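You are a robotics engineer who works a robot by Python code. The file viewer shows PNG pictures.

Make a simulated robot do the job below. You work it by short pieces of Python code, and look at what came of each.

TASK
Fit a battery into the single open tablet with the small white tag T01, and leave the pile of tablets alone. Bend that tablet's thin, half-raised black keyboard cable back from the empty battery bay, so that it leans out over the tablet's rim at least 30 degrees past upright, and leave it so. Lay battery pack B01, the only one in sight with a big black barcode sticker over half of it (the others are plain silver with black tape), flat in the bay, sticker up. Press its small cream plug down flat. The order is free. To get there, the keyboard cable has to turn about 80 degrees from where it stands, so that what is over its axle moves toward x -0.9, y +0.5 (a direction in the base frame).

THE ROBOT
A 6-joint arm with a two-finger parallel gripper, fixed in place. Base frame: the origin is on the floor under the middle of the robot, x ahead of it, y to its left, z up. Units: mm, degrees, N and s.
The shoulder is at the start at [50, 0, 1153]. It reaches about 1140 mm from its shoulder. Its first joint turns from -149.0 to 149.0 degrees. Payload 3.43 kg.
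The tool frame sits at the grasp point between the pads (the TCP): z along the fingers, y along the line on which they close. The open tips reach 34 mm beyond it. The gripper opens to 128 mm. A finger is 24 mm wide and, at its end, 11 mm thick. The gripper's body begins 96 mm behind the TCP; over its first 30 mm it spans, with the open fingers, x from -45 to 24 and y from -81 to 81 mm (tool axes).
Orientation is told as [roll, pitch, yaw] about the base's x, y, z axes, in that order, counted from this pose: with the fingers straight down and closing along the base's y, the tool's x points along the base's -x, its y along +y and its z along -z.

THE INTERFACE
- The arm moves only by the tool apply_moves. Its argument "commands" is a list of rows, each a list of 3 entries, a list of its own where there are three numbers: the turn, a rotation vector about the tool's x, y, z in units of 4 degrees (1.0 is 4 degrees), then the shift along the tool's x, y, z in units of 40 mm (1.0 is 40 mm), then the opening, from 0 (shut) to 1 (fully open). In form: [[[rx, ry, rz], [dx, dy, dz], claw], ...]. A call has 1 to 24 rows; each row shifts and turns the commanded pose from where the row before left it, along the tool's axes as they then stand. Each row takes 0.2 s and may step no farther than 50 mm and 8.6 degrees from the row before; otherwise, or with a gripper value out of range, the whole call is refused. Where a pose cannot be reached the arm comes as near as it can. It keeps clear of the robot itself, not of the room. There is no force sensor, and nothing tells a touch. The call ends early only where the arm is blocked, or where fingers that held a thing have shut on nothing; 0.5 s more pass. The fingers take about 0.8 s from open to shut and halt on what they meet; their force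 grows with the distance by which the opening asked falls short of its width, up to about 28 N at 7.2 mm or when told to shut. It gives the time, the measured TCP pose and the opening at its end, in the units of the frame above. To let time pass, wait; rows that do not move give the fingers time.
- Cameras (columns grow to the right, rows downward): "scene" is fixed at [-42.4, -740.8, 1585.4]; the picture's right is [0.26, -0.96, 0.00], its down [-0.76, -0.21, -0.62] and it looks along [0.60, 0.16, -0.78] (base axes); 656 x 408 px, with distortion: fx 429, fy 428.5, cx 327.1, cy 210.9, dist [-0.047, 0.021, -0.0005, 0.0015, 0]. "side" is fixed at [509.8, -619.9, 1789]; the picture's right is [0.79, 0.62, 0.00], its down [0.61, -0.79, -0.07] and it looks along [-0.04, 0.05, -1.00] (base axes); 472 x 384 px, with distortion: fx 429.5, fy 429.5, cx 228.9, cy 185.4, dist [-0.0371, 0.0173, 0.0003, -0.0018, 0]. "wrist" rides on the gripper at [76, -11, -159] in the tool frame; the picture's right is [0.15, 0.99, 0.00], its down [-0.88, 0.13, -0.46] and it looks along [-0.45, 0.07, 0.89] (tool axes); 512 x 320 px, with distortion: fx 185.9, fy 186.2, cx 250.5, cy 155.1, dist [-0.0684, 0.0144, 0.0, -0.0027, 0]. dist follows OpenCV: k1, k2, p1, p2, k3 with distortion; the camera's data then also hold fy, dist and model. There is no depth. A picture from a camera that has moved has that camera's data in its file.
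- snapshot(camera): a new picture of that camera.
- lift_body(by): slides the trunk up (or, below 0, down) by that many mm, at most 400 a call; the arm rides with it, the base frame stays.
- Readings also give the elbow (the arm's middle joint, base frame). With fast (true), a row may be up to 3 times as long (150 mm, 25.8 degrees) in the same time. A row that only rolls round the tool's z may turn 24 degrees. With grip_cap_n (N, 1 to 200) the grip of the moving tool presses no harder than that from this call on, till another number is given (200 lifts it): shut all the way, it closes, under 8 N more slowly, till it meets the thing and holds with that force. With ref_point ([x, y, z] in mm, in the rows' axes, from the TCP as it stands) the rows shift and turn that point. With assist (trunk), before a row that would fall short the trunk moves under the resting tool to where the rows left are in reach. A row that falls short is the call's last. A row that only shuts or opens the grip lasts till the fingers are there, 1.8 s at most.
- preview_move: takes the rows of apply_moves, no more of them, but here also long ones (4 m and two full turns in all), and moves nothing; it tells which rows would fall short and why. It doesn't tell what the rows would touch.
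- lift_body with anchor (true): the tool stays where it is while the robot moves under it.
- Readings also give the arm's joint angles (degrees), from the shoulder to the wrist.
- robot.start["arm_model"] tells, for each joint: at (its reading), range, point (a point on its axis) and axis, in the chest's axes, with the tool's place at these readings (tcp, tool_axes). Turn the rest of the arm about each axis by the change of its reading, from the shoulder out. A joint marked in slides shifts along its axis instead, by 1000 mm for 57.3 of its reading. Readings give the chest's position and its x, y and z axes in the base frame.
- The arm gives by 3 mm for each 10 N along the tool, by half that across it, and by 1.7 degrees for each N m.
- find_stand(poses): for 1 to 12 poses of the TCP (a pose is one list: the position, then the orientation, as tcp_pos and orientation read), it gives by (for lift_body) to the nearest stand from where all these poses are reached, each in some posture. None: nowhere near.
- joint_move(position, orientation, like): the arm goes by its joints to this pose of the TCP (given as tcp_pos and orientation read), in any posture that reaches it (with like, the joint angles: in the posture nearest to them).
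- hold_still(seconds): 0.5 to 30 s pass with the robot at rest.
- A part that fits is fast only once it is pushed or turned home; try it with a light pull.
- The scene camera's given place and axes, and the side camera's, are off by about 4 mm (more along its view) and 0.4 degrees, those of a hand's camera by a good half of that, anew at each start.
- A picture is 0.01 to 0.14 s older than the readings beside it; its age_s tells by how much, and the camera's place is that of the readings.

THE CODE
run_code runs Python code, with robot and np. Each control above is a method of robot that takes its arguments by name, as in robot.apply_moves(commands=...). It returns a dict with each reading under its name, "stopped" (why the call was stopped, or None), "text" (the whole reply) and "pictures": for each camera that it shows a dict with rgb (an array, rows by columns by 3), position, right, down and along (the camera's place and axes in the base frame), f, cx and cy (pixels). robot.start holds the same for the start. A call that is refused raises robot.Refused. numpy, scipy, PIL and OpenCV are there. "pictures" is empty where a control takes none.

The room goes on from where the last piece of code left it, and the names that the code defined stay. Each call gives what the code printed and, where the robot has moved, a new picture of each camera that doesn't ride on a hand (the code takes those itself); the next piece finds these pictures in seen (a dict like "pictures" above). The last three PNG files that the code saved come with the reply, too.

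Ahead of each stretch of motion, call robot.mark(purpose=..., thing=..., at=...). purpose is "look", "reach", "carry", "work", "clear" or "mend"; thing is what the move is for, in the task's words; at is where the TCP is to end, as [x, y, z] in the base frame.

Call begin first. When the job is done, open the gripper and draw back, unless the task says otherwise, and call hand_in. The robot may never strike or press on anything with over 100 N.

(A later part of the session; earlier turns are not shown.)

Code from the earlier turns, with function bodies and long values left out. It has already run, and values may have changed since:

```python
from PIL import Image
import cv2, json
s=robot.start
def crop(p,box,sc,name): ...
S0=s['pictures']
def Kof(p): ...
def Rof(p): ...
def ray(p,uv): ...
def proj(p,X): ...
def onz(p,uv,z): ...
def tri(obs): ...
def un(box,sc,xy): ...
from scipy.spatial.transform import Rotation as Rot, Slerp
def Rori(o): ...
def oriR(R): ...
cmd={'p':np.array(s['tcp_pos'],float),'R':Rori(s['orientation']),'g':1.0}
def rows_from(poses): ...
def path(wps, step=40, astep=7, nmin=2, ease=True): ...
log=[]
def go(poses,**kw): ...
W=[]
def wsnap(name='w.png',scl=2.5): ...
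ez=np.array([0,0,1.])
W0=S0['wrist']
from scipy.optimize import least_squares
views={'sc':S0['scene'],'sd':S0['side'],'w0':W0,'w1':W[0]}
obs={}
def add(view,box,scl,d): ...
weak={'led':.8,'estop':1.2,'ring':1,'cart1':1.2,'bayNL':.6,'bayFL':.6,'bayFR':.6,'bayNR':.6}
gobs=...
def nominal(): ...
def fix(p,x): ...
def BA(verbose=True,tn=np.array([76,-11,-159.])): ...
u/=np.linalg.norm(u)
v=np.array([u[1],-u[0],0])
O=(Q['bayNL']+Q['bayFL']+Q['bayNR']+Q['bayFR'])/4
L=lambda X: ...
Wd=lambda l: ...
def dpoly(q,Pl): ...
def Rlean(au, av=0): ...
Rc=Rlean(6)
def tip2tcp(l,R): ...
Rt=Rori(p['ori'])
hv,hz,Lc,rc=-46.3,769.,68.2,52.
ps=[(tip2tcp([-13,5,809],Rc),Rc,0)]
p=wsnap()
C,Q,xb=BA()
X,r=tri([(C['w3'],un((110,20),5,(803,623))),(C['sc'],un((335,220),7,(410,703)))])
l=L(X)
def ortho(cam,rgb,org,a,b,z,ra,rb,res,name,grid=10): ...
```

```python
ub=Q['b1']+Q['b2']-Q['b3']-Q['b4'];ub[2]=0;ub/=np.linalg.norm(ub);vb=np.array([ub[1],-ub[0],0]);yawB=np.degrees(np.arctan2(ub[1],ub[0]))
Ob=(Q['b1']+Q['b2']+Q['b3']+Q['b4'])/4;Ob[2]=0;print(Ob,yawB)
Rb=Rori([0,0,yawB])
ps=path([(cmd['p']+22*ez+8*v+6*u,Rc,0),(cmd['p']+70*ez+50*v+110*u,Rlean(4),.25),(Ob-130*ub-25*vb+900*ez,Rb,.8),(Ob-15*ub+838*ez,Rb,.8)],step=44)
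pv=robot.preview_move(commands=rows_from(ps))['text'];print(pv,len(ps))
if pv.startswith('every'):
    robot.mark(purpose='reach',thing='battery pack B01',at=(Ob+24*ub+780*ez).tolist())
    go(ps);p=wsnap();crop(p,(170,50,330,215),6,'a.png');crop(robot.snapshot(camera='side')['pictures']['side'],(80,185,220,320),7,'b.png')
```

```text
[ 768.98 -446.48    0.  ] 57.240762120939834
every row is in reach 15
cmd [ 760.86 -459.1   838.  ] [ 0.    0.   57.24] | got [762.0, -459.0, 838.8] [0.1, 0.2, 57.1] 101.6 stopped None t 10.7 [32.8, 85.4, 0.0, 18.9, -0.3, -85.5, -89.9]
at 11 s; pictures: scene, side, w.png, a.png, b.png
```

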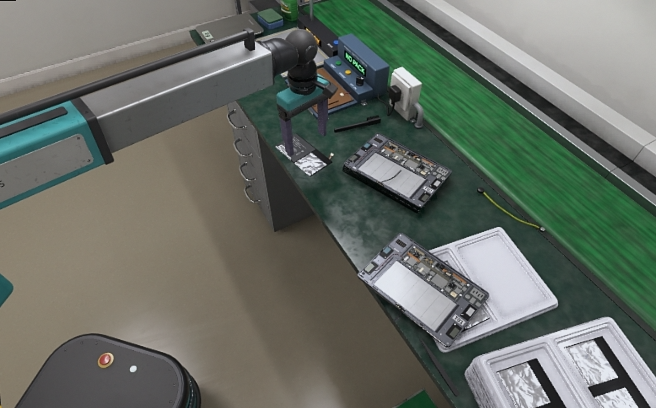

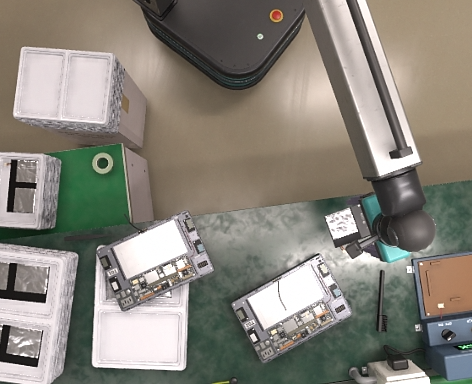

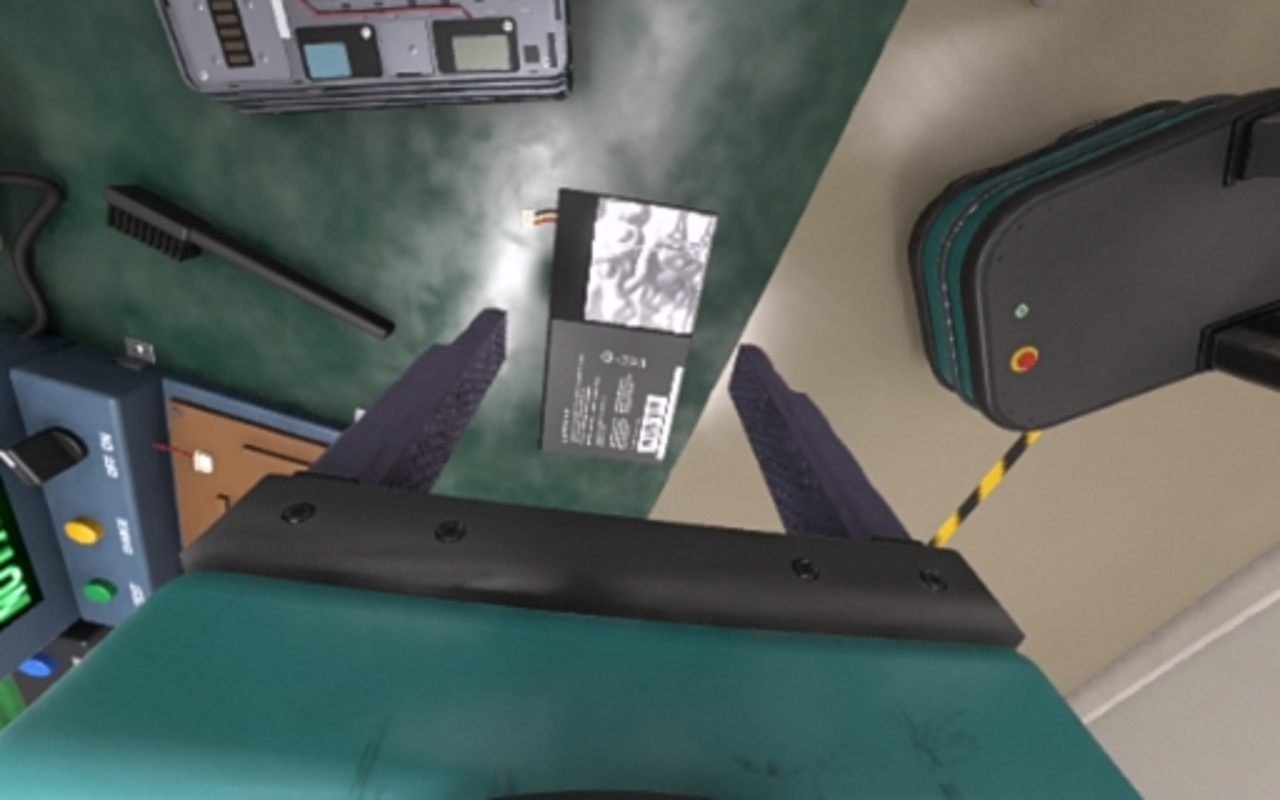

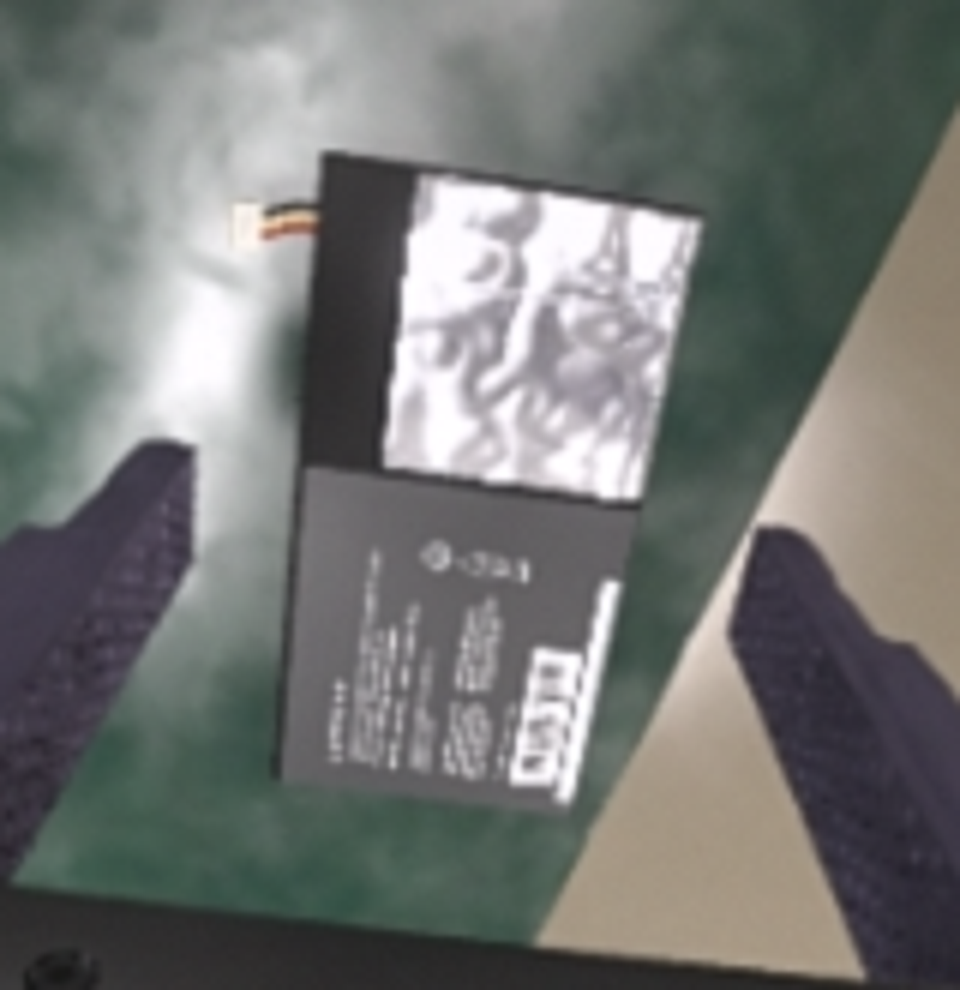

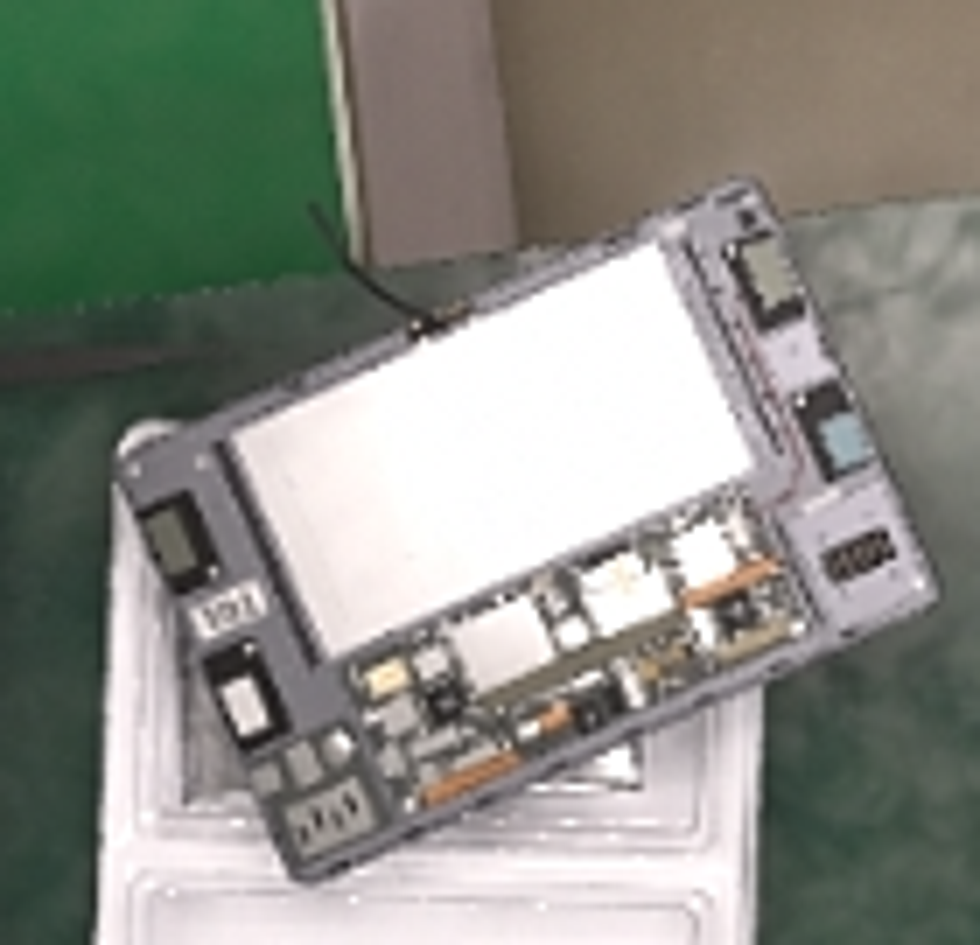

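```python
S4=seen
print('cable tip predicted in side',(proj(C['sd'],Wd([-13.94,-98.58,810.28]))-(80,185)+.5)*7)
views['w4']=W[3]
add('w4',(170,50),6,{'b1':(568,813),'b2':(274,781),'b3':(322,151),'b4':(706,211),'plug':(247,224),'bw1':(384,465),'bw2':(418,174),'bw3':(640,501),'bdot':(435,556)})
add('w4',(0,0),2.5,{'led':(1021,311),'estop':(1025,359),'pblue':(327,60),'pspk':(481,52),'pscr':(204,75),'foot':(140,350)})
add('sd',(210,180),5,{'pblue':(632,563),'pspk':(568,442),'pscr':(696,662),'foot':(998,448)})
add('sc',(260,110),6,{'pblue':(643,212),'pspk':(558,286),'pscr':(705,150),'foot':(392,50)})
weak.update(pblue=.4,pspk=.4,pscr=.4,foot=.7)
C,Q,xb=BA()
Mb=np.array([ub,vb,ez])
for k in ['b1','b2','b3','b4','plug','bw1','bw2','bw3','bdot','foot','pscr','pspk','pblue']: print(k,Q[k],Mb@(Q[k]-Ob))
for k in ['bayNL','bayFL','bayFR','bayNR','yel','scrNR','spk2']: print(k,L(Q[k]))
ortho(C['w4'],W[3]['rgb'],Ob,ub,vb,749,(-100,100),(-60,70),6,'a.png');ortho(C['sc'],S0['scene']['rgb'],Ob,ub,vb,749,(-100,100),(-60,70),6,'b.png');ortho(C['sd'],S0['side']['rgb'],Ob,ub,vb,749,(-100,100),(-60,70),6,'c.png');
```

```text
cable tip predicted in side [[308.54 204.71]]
cost 239.0595059343382 196
[ 1.22 -0.42 -1.35  0.13  0.19 -0.13] [-0.84 -0.09  2.51  0.36  0.08 -0.13] [ 2.38 -2.43  1.22 -0.06  0.02  0.08] [  10.94   24.24 -105.33   50.58   27.77]
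[[ 0.01 -0.   -0.01 -0.   -0.   -0.  ]
 [ 0.2  -0.16 -0.29 -0.01  0.01 -0.08]
 [-0.36 -0.29 -0.02 -0.01  0.02  0.05]
 [-0.01  0.81  0.15  0.05 -0.01  0.03]
 [ 0.08 -0.15  0.09 -0.03  0.01  0.  ]]
sc {'bayFR': [0.6, -0.1], 'b4': [-0.7, -0.2], 'bw2': [-0.7, -0.0], 'foot': [13.8, -21.1]}
sd {'ring': [-0.0, 0.9], 'foot': [-37.2, 0.7]}
w0 {}
w1 {}
w2 {}
w3 {}
w4 {}
g {'lr': [0.0, 0.8], 'rr': [0.1, -1.0]}
b1 [ 778.75 -359.56  752.25] [ 78.39 -38.82 752.25]
b2 [ 846.1  -400.79  751.61] [ 80.16  40.13 751.61]
b3 [ 762.23 -531.88  748.29] [-75.46  40.53 748.29]
b4 [ 693.86 -488.72  750.11] [-76.16 -40.31 750.11]
plug [ 781.2  -525.89  758.16] [-60.17  53.25 758.16]
bw1 [ 780.65 -466.22  750.67] [-10.28  20.5  750.67]
bw2 [ 745.82 -519.87  752.18] [-74.25  20.24 752.18]
bw3 [ 729.98 -433.56  750.58] [-10.24 -39.79 750.58]
bdot [ 779.39 -441.07  751.27] [ 10.19   5.82 751.27]
foot [ 800.77 -538.11  936.92] [-59.85  76.32 936.92]
pscr [ 870.59 -633.9   777.17] [-102.62  186.87  777.17]
pspk [ 761.73 -589.18  780.34] [-123.93   71.12  780.34]
pblue [ 819.99 -614.9   777.91] [-114.02  134.03  777.91]
bayNL [ 78.45 -41.67 763.4 ]
bayFL [ 77.75  40.48 763.31]
bayFR [-80.72  39.95 763.04]
bayNR [-80.03 -42.5  764.46]
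yel [-63.1   53.29 766.61]
scrNR [-113.14  -45.74  767.23]
spk2 [109.24 -17.06 767.46]
at 11 s; pictures: a.png, b.png, c.png
```

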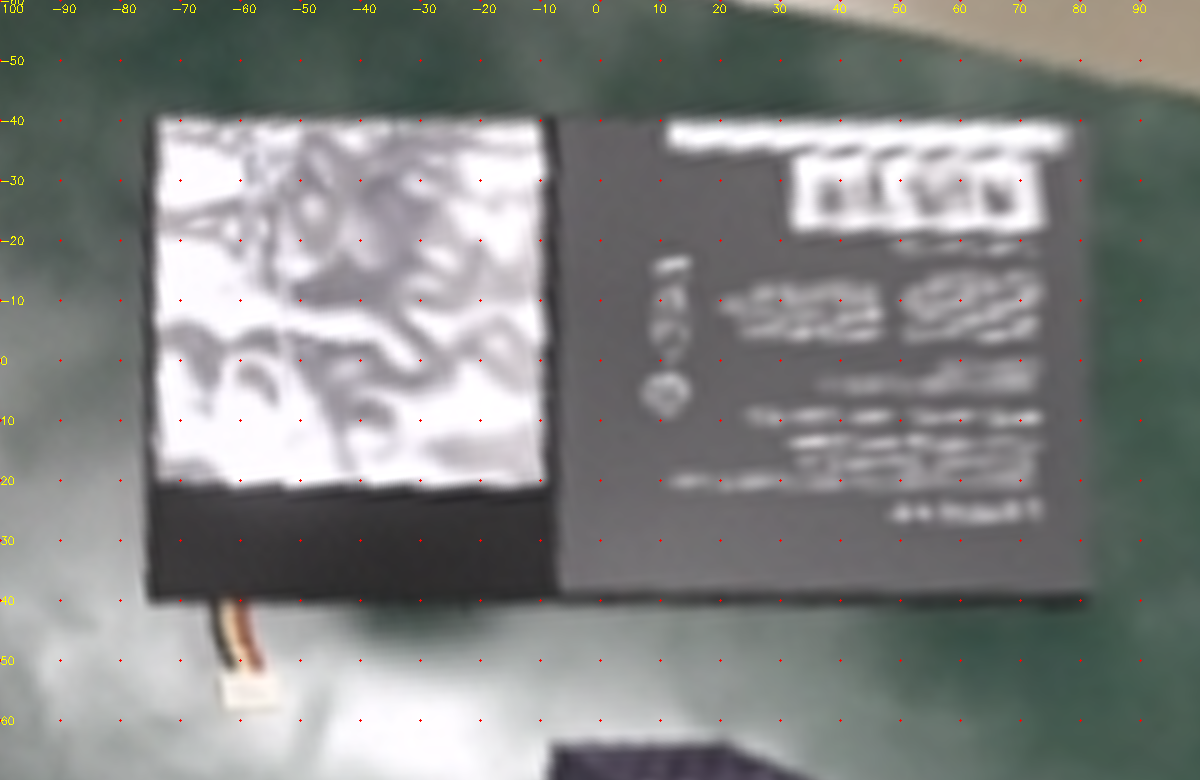

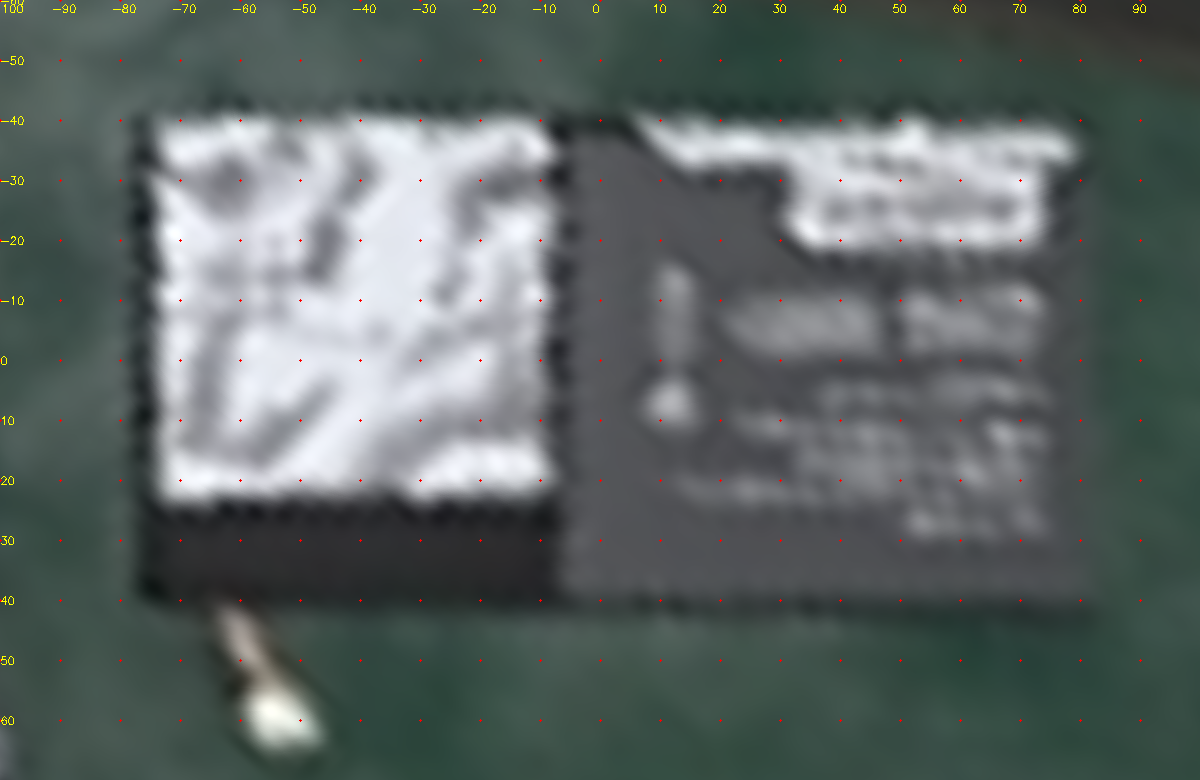

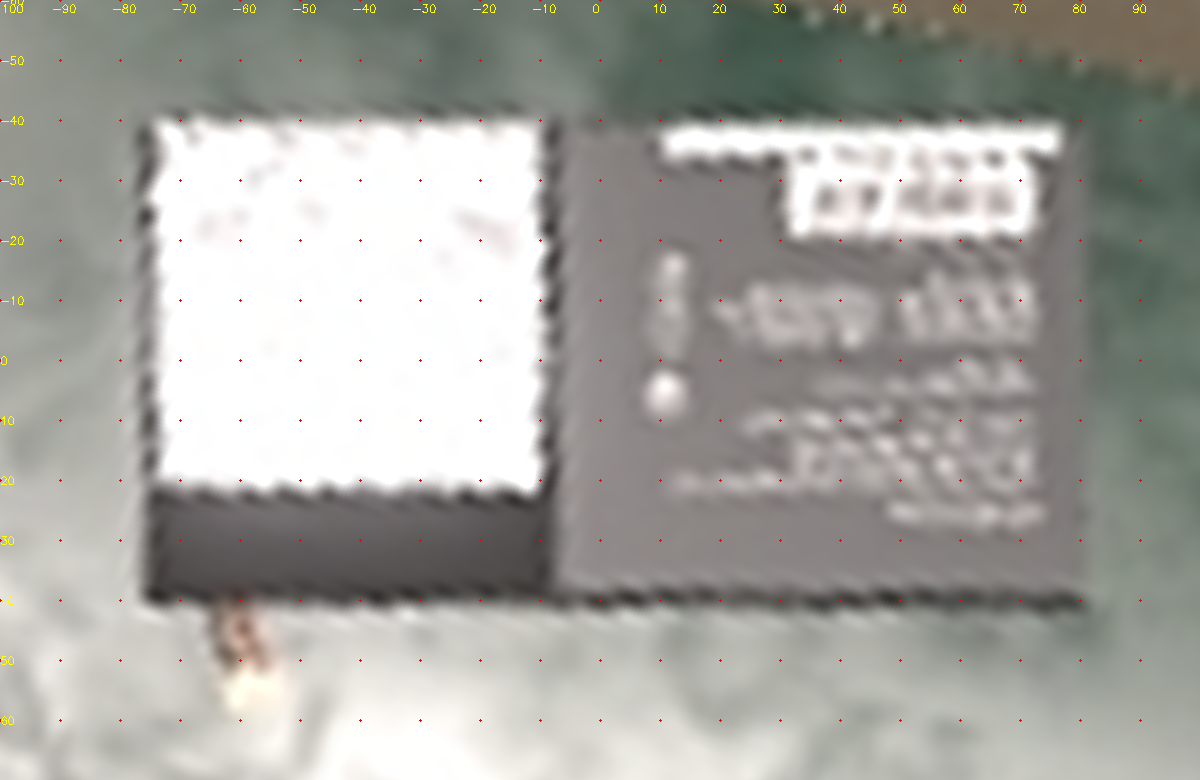

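```python
del obs['foot']
C,Q,xb=BA()
for k in ['b1','b2','b3','b4','plug','bw1','bw2','bw3','bdot']: print(k,Q[k],Mb@(Q[k]-Ob))
for k in ['bayNL','bayFL','bayFR','bayNR','yel','scrNR','spk2']: print(k,L(Q[k]))
def hp(im,a=1.5,b=7):
    g=np.log(im.astype('f4').mean(2)+5);return cv2.GaussianBlur(g,(0,0),a)-cv2.GaussianBlur(g,(0,0),b)
def sweep(c1,i1,c2,i2,org,a,b,ra,rb,zs):
    n=[]
    for z in zs:
        x=hp(ortho(c1,i1,org,a,b,z,ra,rb,1,None,0))[5:-5,5:-5];y=hp(ortho(c2,i2,org,a,b,z,ra,rb,1,None,0))[5:-5,5:-5];n.append(np.corrcoef(x.ravel(),y.ravel())[0,1])
    return zs[np.argmax(n)],round(max(n),2)
zs=np.arange(735,760,.25)
for nm,ra,rb in [('sticker',(0,85),(-45,40)),('table a',(-105,60),(70,105)),('table b',(-170,-20),(-75,-44)),('table c',(-170,-82),(-60,35)),('table d',(-90,-20),(70,170))]:
    print(nm,sweep(C['w4'],W[3]['rgb'],C['sc'],S0['scene']['rgb'],Ob,ub,vb,ra,rb,zs),sweep(C['sd'],S0['side']['rgb'],C['sc'],S0['scene']['rgb'],Ob,ub,vb,ra,rb,zs))
for ra,rb in [((0,110),(160,300)),((60,140),(130,260))]:
    print('by tablet',sweep(C['w2'],W[1]['rgb'],C['w3'],W[2]['rgb'],O,u,v,ra,rb,zs),sweep(C['w2'],W[1]['rgb'],C['sd'],S0['side']['rgb'],O,u,v,ra,rb,zs),sweep(C['sd'],S0['side']['rgb'],C['sc'],S0['scene']['rgb'],O,u,v,ra,rb,zs))
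for p in W: print(Rori(p['ori']).T@(p['position']-p['tcp']))
print(log[-1]['text'])
```

```text
cost 43.1580388920656 193
[ 0.68 -0.02 -1.18  0.13  0.17 -0.06] [ 0.25 -0.8   2.17  0.39  0.13 -0.11] [ 2.27 -2.64  1.13 -0.   -0.01  0.1 ] [  10.95   24.   -104.99   50.96   27.98]
[[ 0.   -0.01 -0.01 -0.   -0.   -0.  ]
 [ 0.2  -0.21 -0.3  -0.02  0.01 -0.08]
 [-0.37 -0.24  0.01 -0.01  0.02  0.05]
 [ 0.    0.85  0.16  0.05 -0.01  0.03]
 [ 0.05 -0.16  0.04 -0.01  0.    0.  ]]
sc {'bayFR': [0.6, -0.1], 'b4': [-0.7, -0.2], 'bw2': [-0.6, -0.0]}
sd {'ring': [0.1, 0.9]}
w0 {}
w1 {}
w2 {}
w3 {}
w4 {}
g {'lr': [0.0, 0.8], 'rr': [0.1, -1.0]}
b1 [ 778.85 -359.01  751.7 ] [ 78.91 -39.03 751.7 ]
b2 [ 846.44 -400.23  750.89] [ 80.82  40.11 750.89]
b3 [ 762.32 -531.73  747.96] [-75.29  40.53 747.96]
b4 [ 693.84 -488.54  749.72] [-76.02 -40.43 749.72]
plug [ 781.33 -525.73  757.77] [-59.96  53.27 757.77]
bw1 [ 780.87 -465.87  749.91] [ -9.87  20.49 749.91]
bw2 [ 745.89 -519.73  751.79] [-74.08  20.22 751.79]
bw3 [ 730.01 -433.18  749.98] [ -9.9  -39.96 749.98]
bdot [ 779.6  -440.63  750.48] [ 10.68   5.76 750.48]
bayNL [ 78.59 -41.75 763.32]
bayFL [ 77.92  40.43 763.25]
bayFR [-80.63  39.95 762.99]
bayNR [-79.98 -42.52 764.44]
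yel [-63.    53.29 766.53]
scrNR [-113.09  -45.74  767.22]
spk2 [109.41 -17.12 767.22]
sticker (np.float64(750.75), np.float64(0.92)) (np.float64(750.5), np.float64(0.92))
table a (np.float64(749.5), np.float64(0.17)) (np.float64(735.0), np.float64(0.14))
table b (np.float64(747.0), np.float64(0.43)) (np.float64(748.25), np.float64(0.05))
table c (np.float64(735.0), np.float64(0.07)) (np.float64(735.0), np.float64(0.03))
table d (np.float64(748.0), np.float64(0.63)) (np.float64(748.25), np.float64(0.05))
by tablet (np.float64(750.25), np.float64(0.3)) (np.float64(751.5), np.float64(0.91)) (np.float64(750.25), np.float64(0.91))
by tablet (np.float64(738.25), np.float64(0.41)) (np.float64(748.5), np.float64(0.38)) (np.float64(759.75), np.float64(0.01))
[  75.84  -11.92 -159.5 ]
[  76.82  -10.41 -159.74]
[  76.6   -12.74 -159.24]
[  78.21  -10.77 -160.25]
clock: 10.7
tcp_pos: [762.0, -459.0, 838.8]
orientation: [0.1, 0.2, 57.1]
gripper_width: 101.6
joint angles: [32.8, 85.4, 0.0, 18.9, -0.3, -85.5, -89.9]
elbow: [679.9, -403.9, 1094.3]
joints allow a turn about the tool's z of: [260.0, -80.0]
trunk travel left (down, up): [-628.0, 82.0]
chest position: [-0.2, 0.7, 1153.4]
chest axes: [[1.0, 0.0001, 0.0001], [-0.0001, 1.0, 0.0], [-0.0001, 0.0, 1.0]]
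at 11 s; pictures: none, as the robot has not moved
```

```python
g0=Ob+25.2*ub+0.2*vb
ps=path([(g0+792*ez,Rb,.73),(g0+781.6*ez,Rb,.72)],step=22)
robot.mark(purpose='reach',thing='battery pack B01',at=ps[-1][0].tolist())
go(ps);p=wsnap();crop(p,(170,30,330,205),6,'a.png')
_,Rn=nominal()
def tcp_from_cam(p):
    R=Rof(p).T@Rn;return p['position']-R@np.array([76,-11,-159.]),R
for p,r in zip(W,log): a,R=tcp_from_cam(p);print(a,oriR(R),p['tcp'],p['ori'],r['tcp_pos'])
```

```text
cmd [ 782.78 -425.4   781.6 ] [ 0.    0.   57.24] | got [783.3, -423.9, 784.1] [0.0, 0.0, 57.3] 92.3 stopped None t 12.2 [30.1, 81.7, 0.0, 19.3, 0.0, -81.7, -87.3]
[ 301.77 -741.45  966.64] [ 0.27  0.01 52.2 ] [ 301.2 -740.8  966.3] [0.3, -0.1, 52.1] [301.2, -740.8, 966.3]
[ 419.01 -816.32  843.38] [-0.09  6.02 62.44] [ 419.5 -816.   842.5] [0.0, 6.1, 62.5] [419.5, -816.0, 842.5]
[ 343.66 -779.23  834.48] [-0.17  6.11 62.47] [ 342.2 -777.8  834.2] [-0.1, 6.1, 62.5] [342.2, -777.8, 834.2]
[ 760.3  -460.69  840.01] [ 0.19  0.25 57.12] [ 762.  -459.   838.8] [0.1, 0.2, 57.1] [762.0, -459.0, 838.8]
[ 783.98 -425.81  784.01] [-0.   -0.01 57.25] [ 783.3 -423.9  784.1] [0.0, 0.0, 57.3] [783.3, -423.9, 784.1]
at 12 s; pictures: scene, side, w.png, a.png
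```

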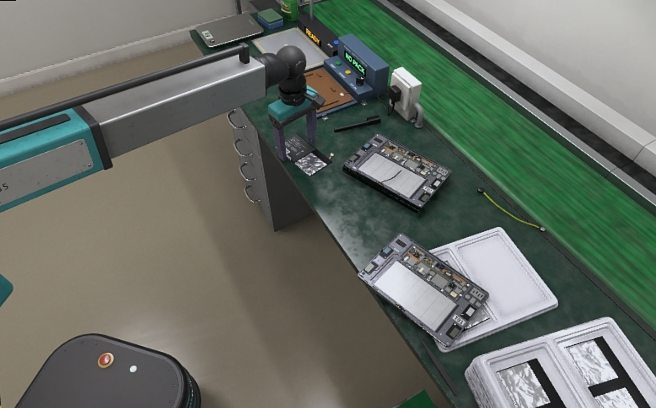

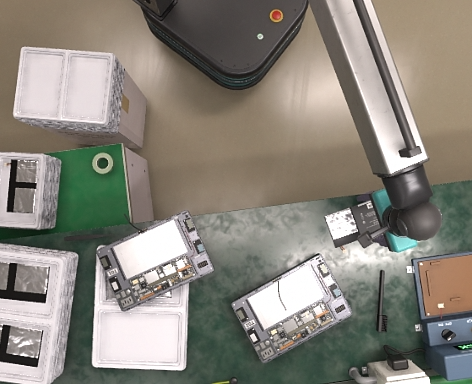

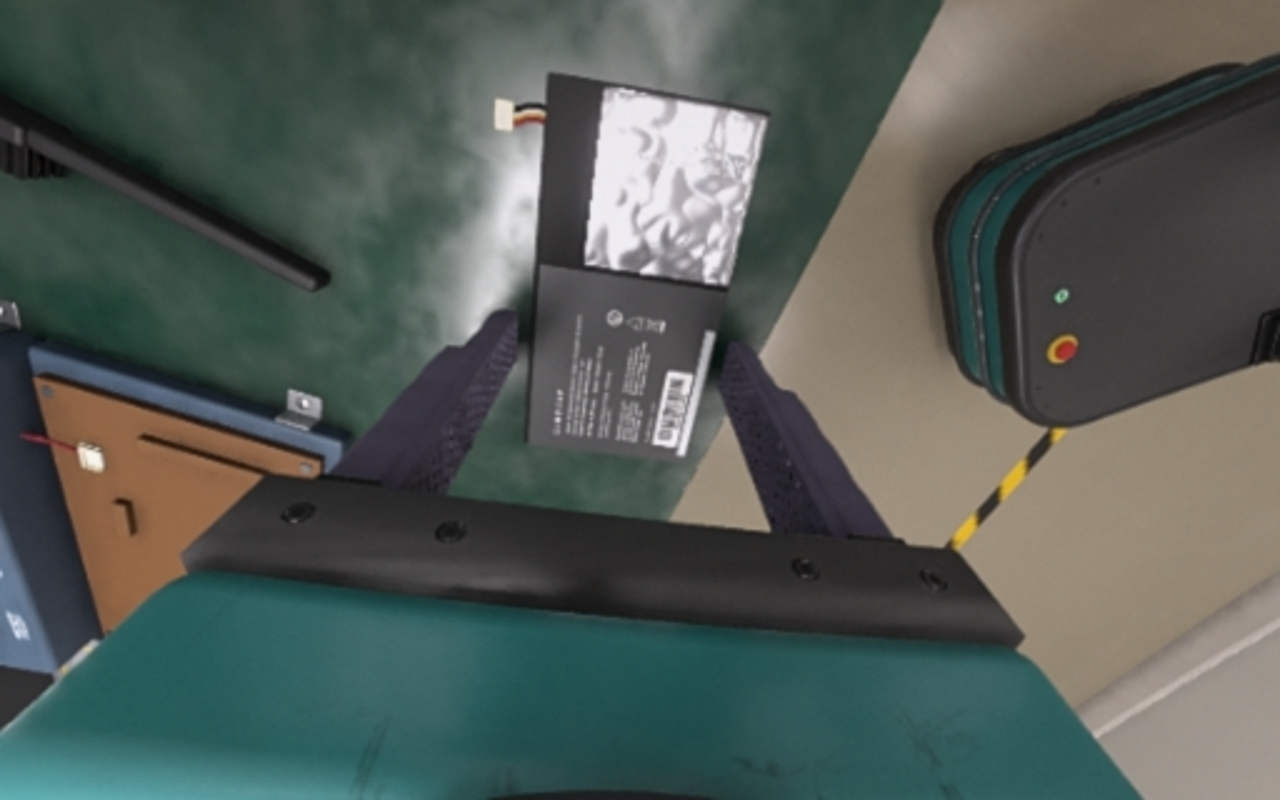

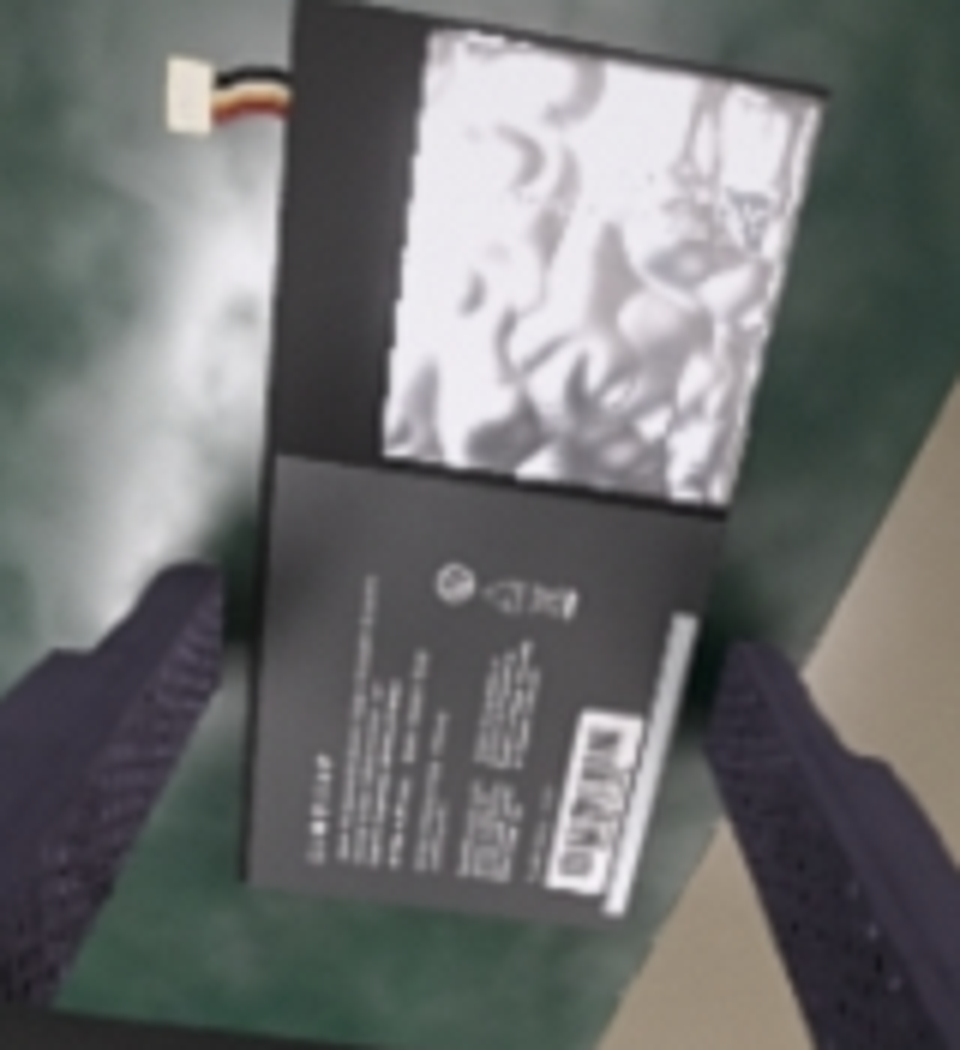

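```python
views['w5']=W[4]
add('w5',(170,30),6,{'b1':(620,927),'b2':(241,882),'b3':(297,-5),'b4':(831,91),'plug':(189,95),'bw1':(383,456),'bw2':(429,29),'bw3':(728,506),'bdot':(455,583)})
add('w5',(0,0),2.5,{'led':(1062,296),'estop':(1063,349),'foot':(304,404),'tplug':(91,457)})
add('w4',(0,0),2.5,{'tplug':(203,461)})
del obs['foot']
weak['tplug']=.5
C,Q,xb=BA()
for k in ['b1','b2','b3','b4','plug','bw1','bw2','bw3','bdot']: print(k,Q[k],Mb@(Q[k]-Ob))
zs=np.arange(740,760,.25)
for nm,ra,rb in [('sticker',(0,85),(-45,40)),('table b',(-110,-20),(-75,-44)),('table d',(-90,-20),(70,170))]:
    print(nm,sweep(C['w5'],W[4]['rgb'],C['sc'],S0['scene']['rgb'],Ob,ub,vb,ra,rb,zs),sweep(C['w5'],W[4]['rgb'],C['w4'],W[3]['rgb'],Ob,ub,vb,ra,rb,zs))
print(C['tool']['position'],C['w5']['position'])
for xy in [(221,568),(733,643)]: print(onz(C['tool'],un((170,30),6,xy),34))
am=s['arm_model']
def fk(j,ch=np.array([-.25,.7,1153.4])):
    T=np.eye(4)
    for a,a0,pt,ax,sl in zip(j,am['at'],am['point'],am['axis'],am['slides']):
        ax=np.array(ax);D=np.eye(4)
        if not ax.any(): continue
        ax=ax/np.linalg.norm(ax)
        if sl: D[:3,3]=ax*(a-a0)*1000/57.3
        else: D[:3,:3]=Rot.from_rotvec(ax*(a-a0),degrees=True).as_matrix();D[:3,3]=pt-D[:3,:3]@pt
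        T=T@D
    return T[:3,:3]@am['tcp']+T[:3,3]+ch
for r in log: print(fk(r['joint angles']),r['tcp_pos'],r['elbow'])
```

```text
cost 47.592309116238326 216
[ 0.27 -0.04 -1.18  0.13  0.14 -0.08] [ 0.29 -1.05  1.6   0.41  0.12 -0.16] [ 2.38 -2.67  1.13  0.    0.03  0.07] [  10.96   24.21 -105.15   50.79   27.89]
[[ 0.01 -0.01 -0.01 -0.   -0.   -0.  ]
 [ 0.21 -0.21 -0.28 -0.03  0.01 -0.08]
 [-0.39 -0.29 -0.02 -0.01  0.02  0.05]
 [-0.02  0.82  0.18  0.05 -0.01  0.03]
 [-0.37 -0.08  0.16 -0.    0.04  0.02]
 [ 0.47 -0.05 -0.12  0.   -0.03 -0.02]]
sc {'bayFR': [0.6, -0.1], 'b4': [-0.8, -0.0], 'bw2': [-0.6, 0.1]}
sd {'ring': [0.0, 0.9]}
w0 {}
w1 {}
w2 {}
w3 {}
w4 {}
w5 {}
g {'lr': [0.1, 0.8], 'rr': [0.1, -1.0]}
b1 [ 779.92 -358.78  750.76] [ 79.68 -38.26 750.76]
b2 [ 847.36 -400.29  749.8 ] [ 81.26  40.92 749.8 ]
b3 [ 763.02 -531.98  747.67] [-75.12  41.26 747.67]
b4 [ 694.6  -488.07  748.15] [-75.22 -40.05 748.15]
plug [ 782.5  -525.84  756.6 ] [-59.42  54.31 756.6 ]
bw1 [ 781.76 -465.84  749.11] [ -9.36  21.22 749.11]
bw2 [ 747.08 -519.7   750.  ] [-73.42  21.21 750.  ]
bw3 [ 730.71 -433.37  749.33] [ -9.67 -39.28 749.33]
bdot [ 780.13 -440.63  750.19] [ 10.96   6.21 750.19]
sticker (np.float64(749.25), np.float64(0.9)) (np.float64(744.25), np.float64(0.96))
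table b (np.float64(745.75), np.float64(0.58)) (np.float64(748.5), np.float64(0.95))
table d (np.float64(740.0), np.float64(0.11)) (np.float64(740.0), np.float64(0.29))
[  78.19   -8.92 -156.78] [ 748.7  -496.31  940.86]
[ 11.03 -46.79  34.  ]
[10.65 46.82 34.  ]
[ 301.16 -740.02  966.36] [301.2, -740.8, 966.3] [271.2, -646.2, 1207.9]
[ 418.83 -816.54  842.61] [419.5, -816.0, 842.5] [387.3, -704.2, 1091.8]
[ 343.49 -776.89  834.82] [342.2, -777.8, 834.2] [317.4, -662.5, 1087.6]
[ 760.89 -459.04  839.23] [762.0, -459.0, 838.8] [679.9, -403.9, 1094.3]
[ 783.41 -424.52  783.69] [783.3, -423.9, 784.1] [698.4, -376.5, 1041.3]
at 12 s; pictures: none, as the robot has not moved
```

```python
ps=[(g0+779.6*ez,Rb,.72),(g0+778.1*ez,Rb,.72)]
robot.mark(purpose='reach',thing='battery pack B01',at=ps[-1][0].tolist())
r=go(ps);p=wsnap();print(tcp_from_cam(p)[0],fk(r['joint angles']),r['elbow'])
def rel(pa,pb,ca,z,org,a,b,ra,rb):
    # camera shift between two pictures from a plane's texture
    ref=hp(ortho(ca,pa['rgb'],org,a,b,z,ra,rb,1,None,0),1,5)
    def f(x):
        c=dict(ca);c['position']=ca['position']+x
        return (hp(ortho(c,pb['rgb'].astype('f4'),org,a,b,z,ra,rb,1,None,0).clip(0,None),1,5)-ref).ravel()
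    from scipy.optimize import minimize
    return minimize(lambda x:(f(x)**2).sum(),pb['position']-pa['position'],method='Nelder-Mead',options={'initial_simplex':(pb['position']-pa['position'])+np.r_[np.zeros((1,3)),np.eye(3)],'xatol':.02}).x
print('shift by picture',rel(W[4],W[5],C['w5'],749.3,Ob,ub,vb,(-82,88),(-42,44)))
```

```text
cmd [ 782.78 -425.4   778.1 ] [ 0.    0.   57.24] | got [783.3, -423.9, 784.1] [0.0, 0.0, 57.3] 92.4 stopped None t 12.7 [30.1, 81.7, 0.0, 19.4, 0.0, -81.7, -87.3]
[ 783.95 -425.75  783.99] [ 784.9  -425.39  783.43] [698.9, -375.3, 1043.5]
shift by picture [-0.    0.01  0.01]
at 13 s; pictures: scene, side, w.png
```

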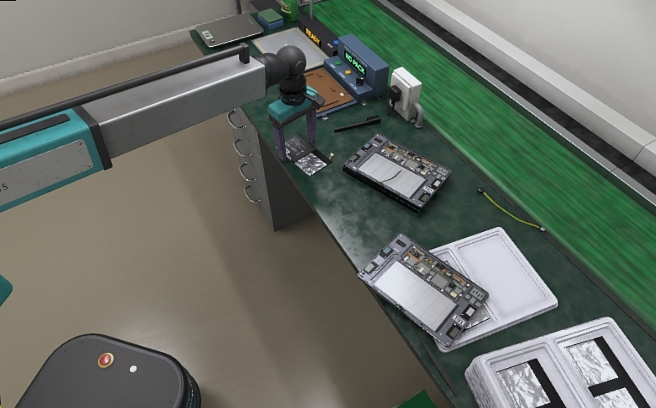

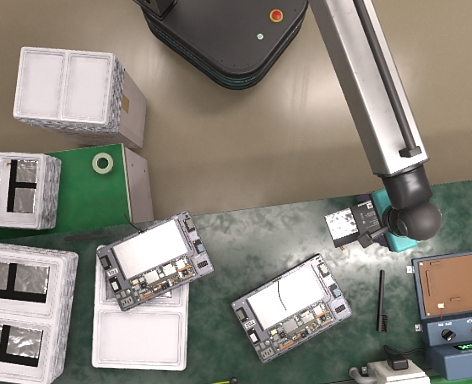

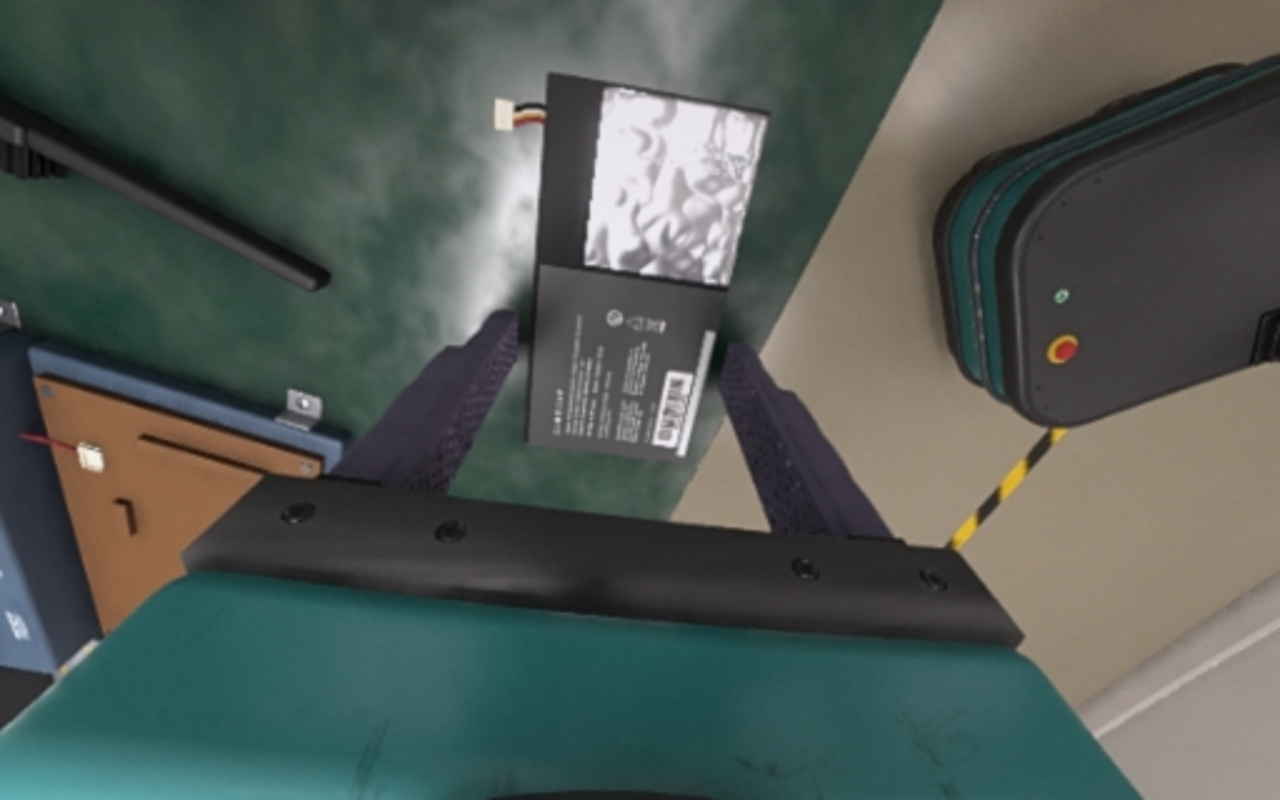

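```python
robot.mark(purpose='reach',thing='battery pack B01',at=(g0+783.5*ez).tolist())
r=go([(g0+782.8*ez,Rb,.72)])
if r['tcp_pos'][2]<785:
    r=go([(g0+782.8*ez,Rb,.5)],grip_cap_n=18)
    p=wsnap();crop(p,(170,20,330,195),6,'a.png');print(tcp_from_cam(p)[0])
    print('shift by picture: battery',rel(W[4],W[6],C['w5'],749.3,Ob,ub,vb,(-82,88),(-36,38)),'table',rel(W[4],W[6],C['w5'],748,Ob,ub,vb,(-60,100),(110,300)))
```

```text
cmd [ 782.78 -425.4   782.8 ] [ 0.    0.   57.24] | got [783.3, -423.9, 784.1] [0.0, 0.0, 57.3] 92.4 stopped None t 13.2 [30.1, 81.7, 0.0, 19.3, 0.0, -81.8, -87.3]
cmd [ 782.78 -425.4   782.8 ] [ 0.    0.   57.24] | got [783.7, -423.8, 784.1] [0.0, 0.0, 57.3] 80.4 stopped None t 14.4 [30.1, 81.7, 0.0, 19.3, 0.0, -81.7, -87.3]
[ 784.37 -425.7   784.07]
shift by picture: battery [ 0.39 -0.04 -0.02] table [ 0.56  0.23 -0.05]
at 14 s; pictures: scene, side, w.png, a.png
```

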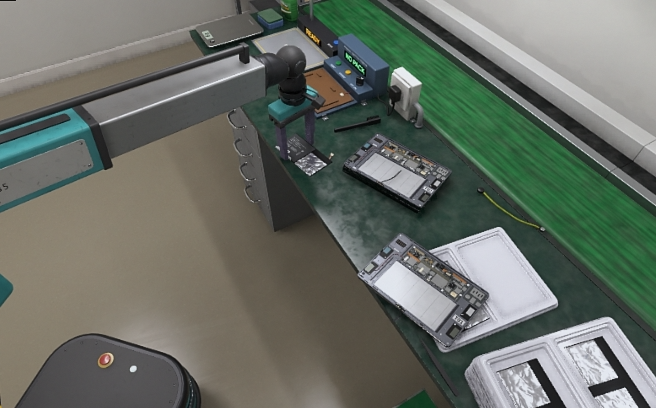

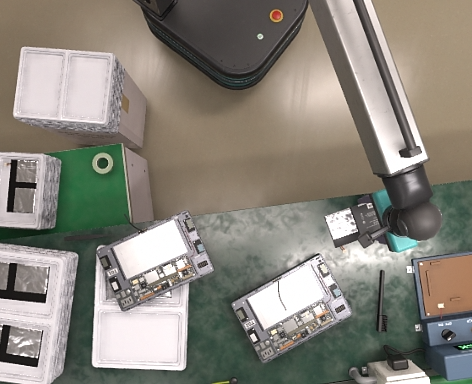

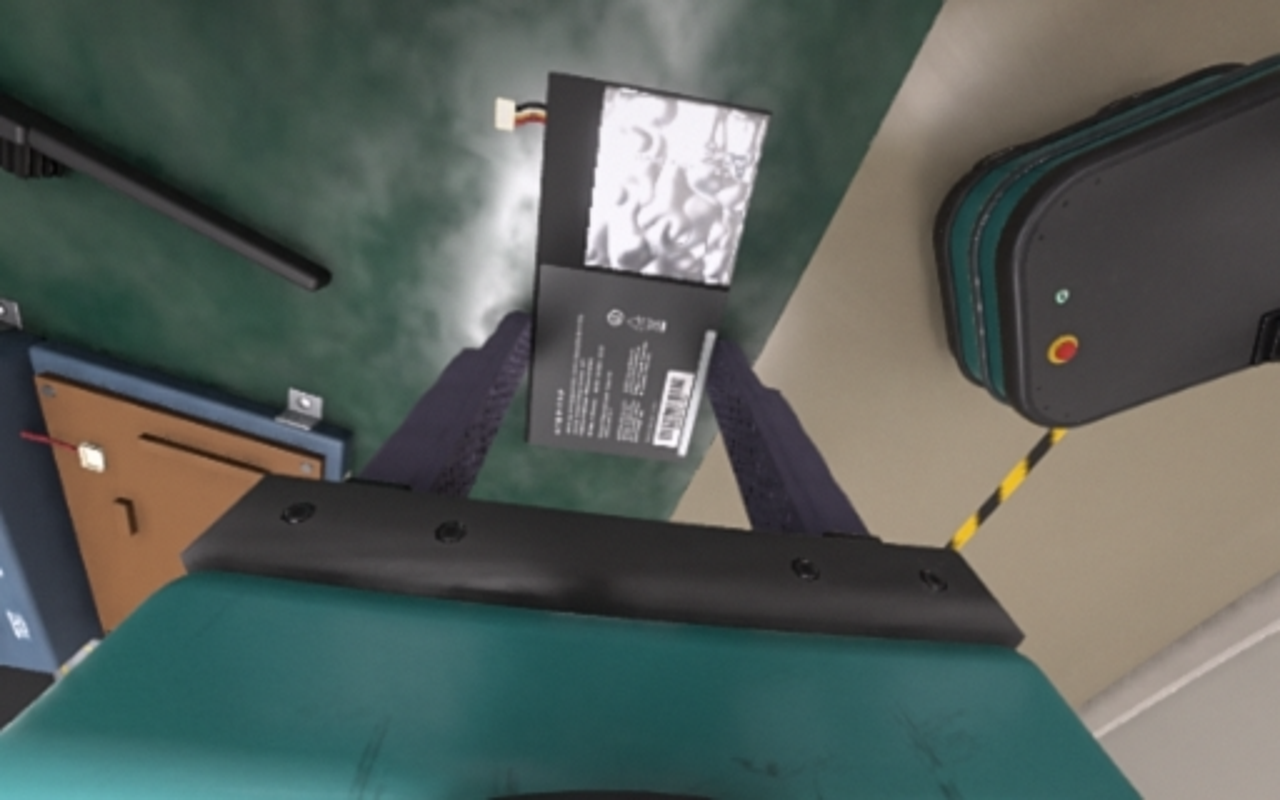

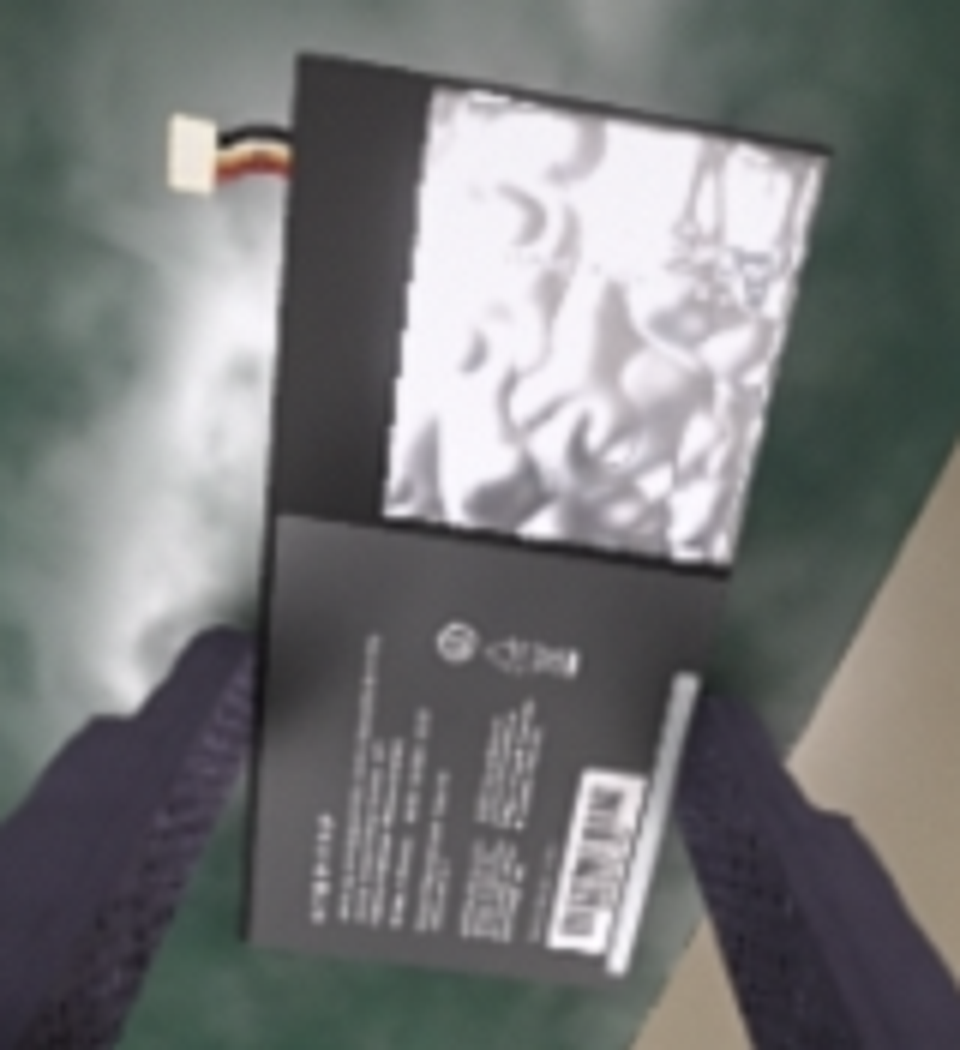

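```python
def BA(verbose=True,tn=np.array([76,-11,-159.])):
    _,Rn=nominal();toolcam=dict(W0);toolcam['position']=tn;toolcam['right'],toolcam['down'],toolcam['along']=Rn
    names=[k for k in obs if len(obs[k])>1];wv=[k for k in views if k[0]=='w']
    X0=np.array([tri([(views[a],b) for a,b in obs[k].items()])[0] for k in names])
    x0=np.r_[np.zeros(18),8,24,-100,55,30,np.zeros(6*len(wv)),X0.ravel(),33];o=23+6*len(wv)
    base={}
    for k in wv:
        p=dict(views[k]);p['position']=(p['position']+p['tcp']+Rori(p['ori'])@tn)/2;base[k]=p
    def cams(x):
        c={'sc':fix(views['sc'],x[:6]),'sd':fix(views['sd'],x[6:12]),'tool':fix(toolcam,x[12:18])}
        for i,k in enumerate(wv): c[k]=fix(base[k],x[12:18]+x[23+6*i:29+6*i])
        return c
    idx={a:[i for i,k in enumerate(names) if a in obs[k]] for a in views}
    ib=[names.index(k) for k in ['b1','b2','b3','b4','bw1','bw2','bw3','bdot']]
    flat=[[names.index(k) for k in g] for g in [['bayNL','bayFL','bayFR','bayNR'],['spk2','spk3'],['scrNR','scr2','scrFL'],['scr3','scr4','scr5','scr6','scr7']]]
    def f(x,ret=False):
        c=cams(x);X=x[o:-1].reshape(-1,3);r=[];D={};zt=x[-1]
        for a,I in idx.items():
            if not I: continue
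            e=proj(c[a],X[I])-np.array([obs[names[i]][a] for i in I]);D[a]={names[i]:ee for i,ee in zip(I,e)}
            r.append((e/np.array([weak.get(names[i],.25) for i in I])[:,None]).ravel())
        a,sx,sz,y1,y2=x[18:23]
        G=[(a,-64.05,zt),(-a,-64.05,zt),(a,64.05,zt),(-a,64.05,zt),(sx,-y1,sz),(sx,-y2,sz),(sx,y2,sz),(sx,y1,sz),(a,0,zt)]
        e=proj(c['tool'],G)-np.array(list(gobs.values()));D['g']=dict(zip(gobs,e));r.append(e.ravel()/.6)
        r+=[x[:12]/np.array([3,3,5,.3,.3,.3]*2),x[12:18]/np.array([1.8,1.8,3,.2,.2,.2]),[(sx-24)/2,(zt-33.5)/.7],x[23:o]/np.array([.6,.6,.6,.08,.08,.08]*len(wv)),(X[ib,2]-X[ib,2].mean())/.2,[(X[ib,2].mean()-753.5)/.8]]
        r+=[(X[g,2]-X[g,2].mean())/.3 for g in flat]
        return D if ret else np.concatenate(r)
    so=least_squares(f,x0,loss='soft_l1',f_scale=3);x=so.x
    if verbose:
        print('cost',so.cost,len(so.fun)-len(x));print(x[:6],x[6:12],x[12:18],x[18:23],x[-1]);print(x[23:o].reshape(-1,6))
        for a,d in f(x,True).items(): print(a,{k:np.round(e,1).tolist() for k,e in d.items() if np.abs(e).max()>.6})
    return cams(x),dict(zip(names,x[o:-1].reshape(-1,3))),x
C,Q,xb=BA()
for k in ['b1','b2','b3','b4','plug','bdot']: print(k,Mb@(Q[k]-Ob))
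for k in ['bayNL','bayFL','bayFR','bayNR','yel','scrNR','spk2','scr4','tag']: print(k,L(Q[k]))
print(C['tool']['position'])
ortho(C['tool'],W[6]['rgb'],np.zeros(3),np.array([-1.,0,0]),np.array([0,-1.,0]),30.5,(-120,80),(-60,70),6,'a.png');
```

```text
cost 47.68900587651636 239
[-0.13 -0.58 -3.85  0.07  0.15 -0.1 ] [ 0.46 -1.06 -0.28  0.38  0.11 -0.13] [ 2.3  -2.27 -0.96  0.09  0.    0.09] [  11.     24.1  -106.68   51.38   28.21] 32.74942082511473
[[ 0.01 -0.05 -0.03 -0.01 -0.   -0.  ]
 [ 0.25 -0.   -0.39  0.01  0.02 -0.09]
 [-0.21 -0.38  0.07  0.01 -0.    0.07]
 [-0.49  0.76  0.35  0.05  0.02  0.03]
 [-0.01 -0.14 -0.05 -0.01  0.01  0.02]
 [ 0.29 -0.04 -0.42  0.   -0.01 -0.04]]
sc {'bayFR': [0.7, -0.2], 'b3': [-0.1, -0.6], 'b4': [-0.7, -0.6]}
sd {'ring': [0.1, 0.9]}
w0 {}
w1 {}
w2 {}
w3 {}
w4 {}
w5 {}
g {'lr': [0.3, 0.8], 'rr': [-0.2, -1.1]}
b1 [ 80.33 -38.75 752.66]
b2 [ 81.32  40.39 752.65]
b3 [-74.7   40.42 752.63]
b4 [-74.86 -39.99 752.62]
plug [-59.11  53.72 759.68]
bdot [ 11.25   5.8  752.66]
bayNL [ 79.19 -41.86 764.66]
bayFL [ 78.46  40.51 764.66]
bayFR [-80.37  39.86 764.64]
bayNR [-79.78 -42.59 764.68]
yel [-62.74  53.47 767.49]
scrNR [-113.06  -45.82  767.41]
spk2 [109.92 -17.25 769.07]
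scr4 [-74.59  63.3  765.63]
tag [-102.59   11.01  767.14]
[  78.77   -9.09 -158.82]
at 14 s; pictures: a.png
```

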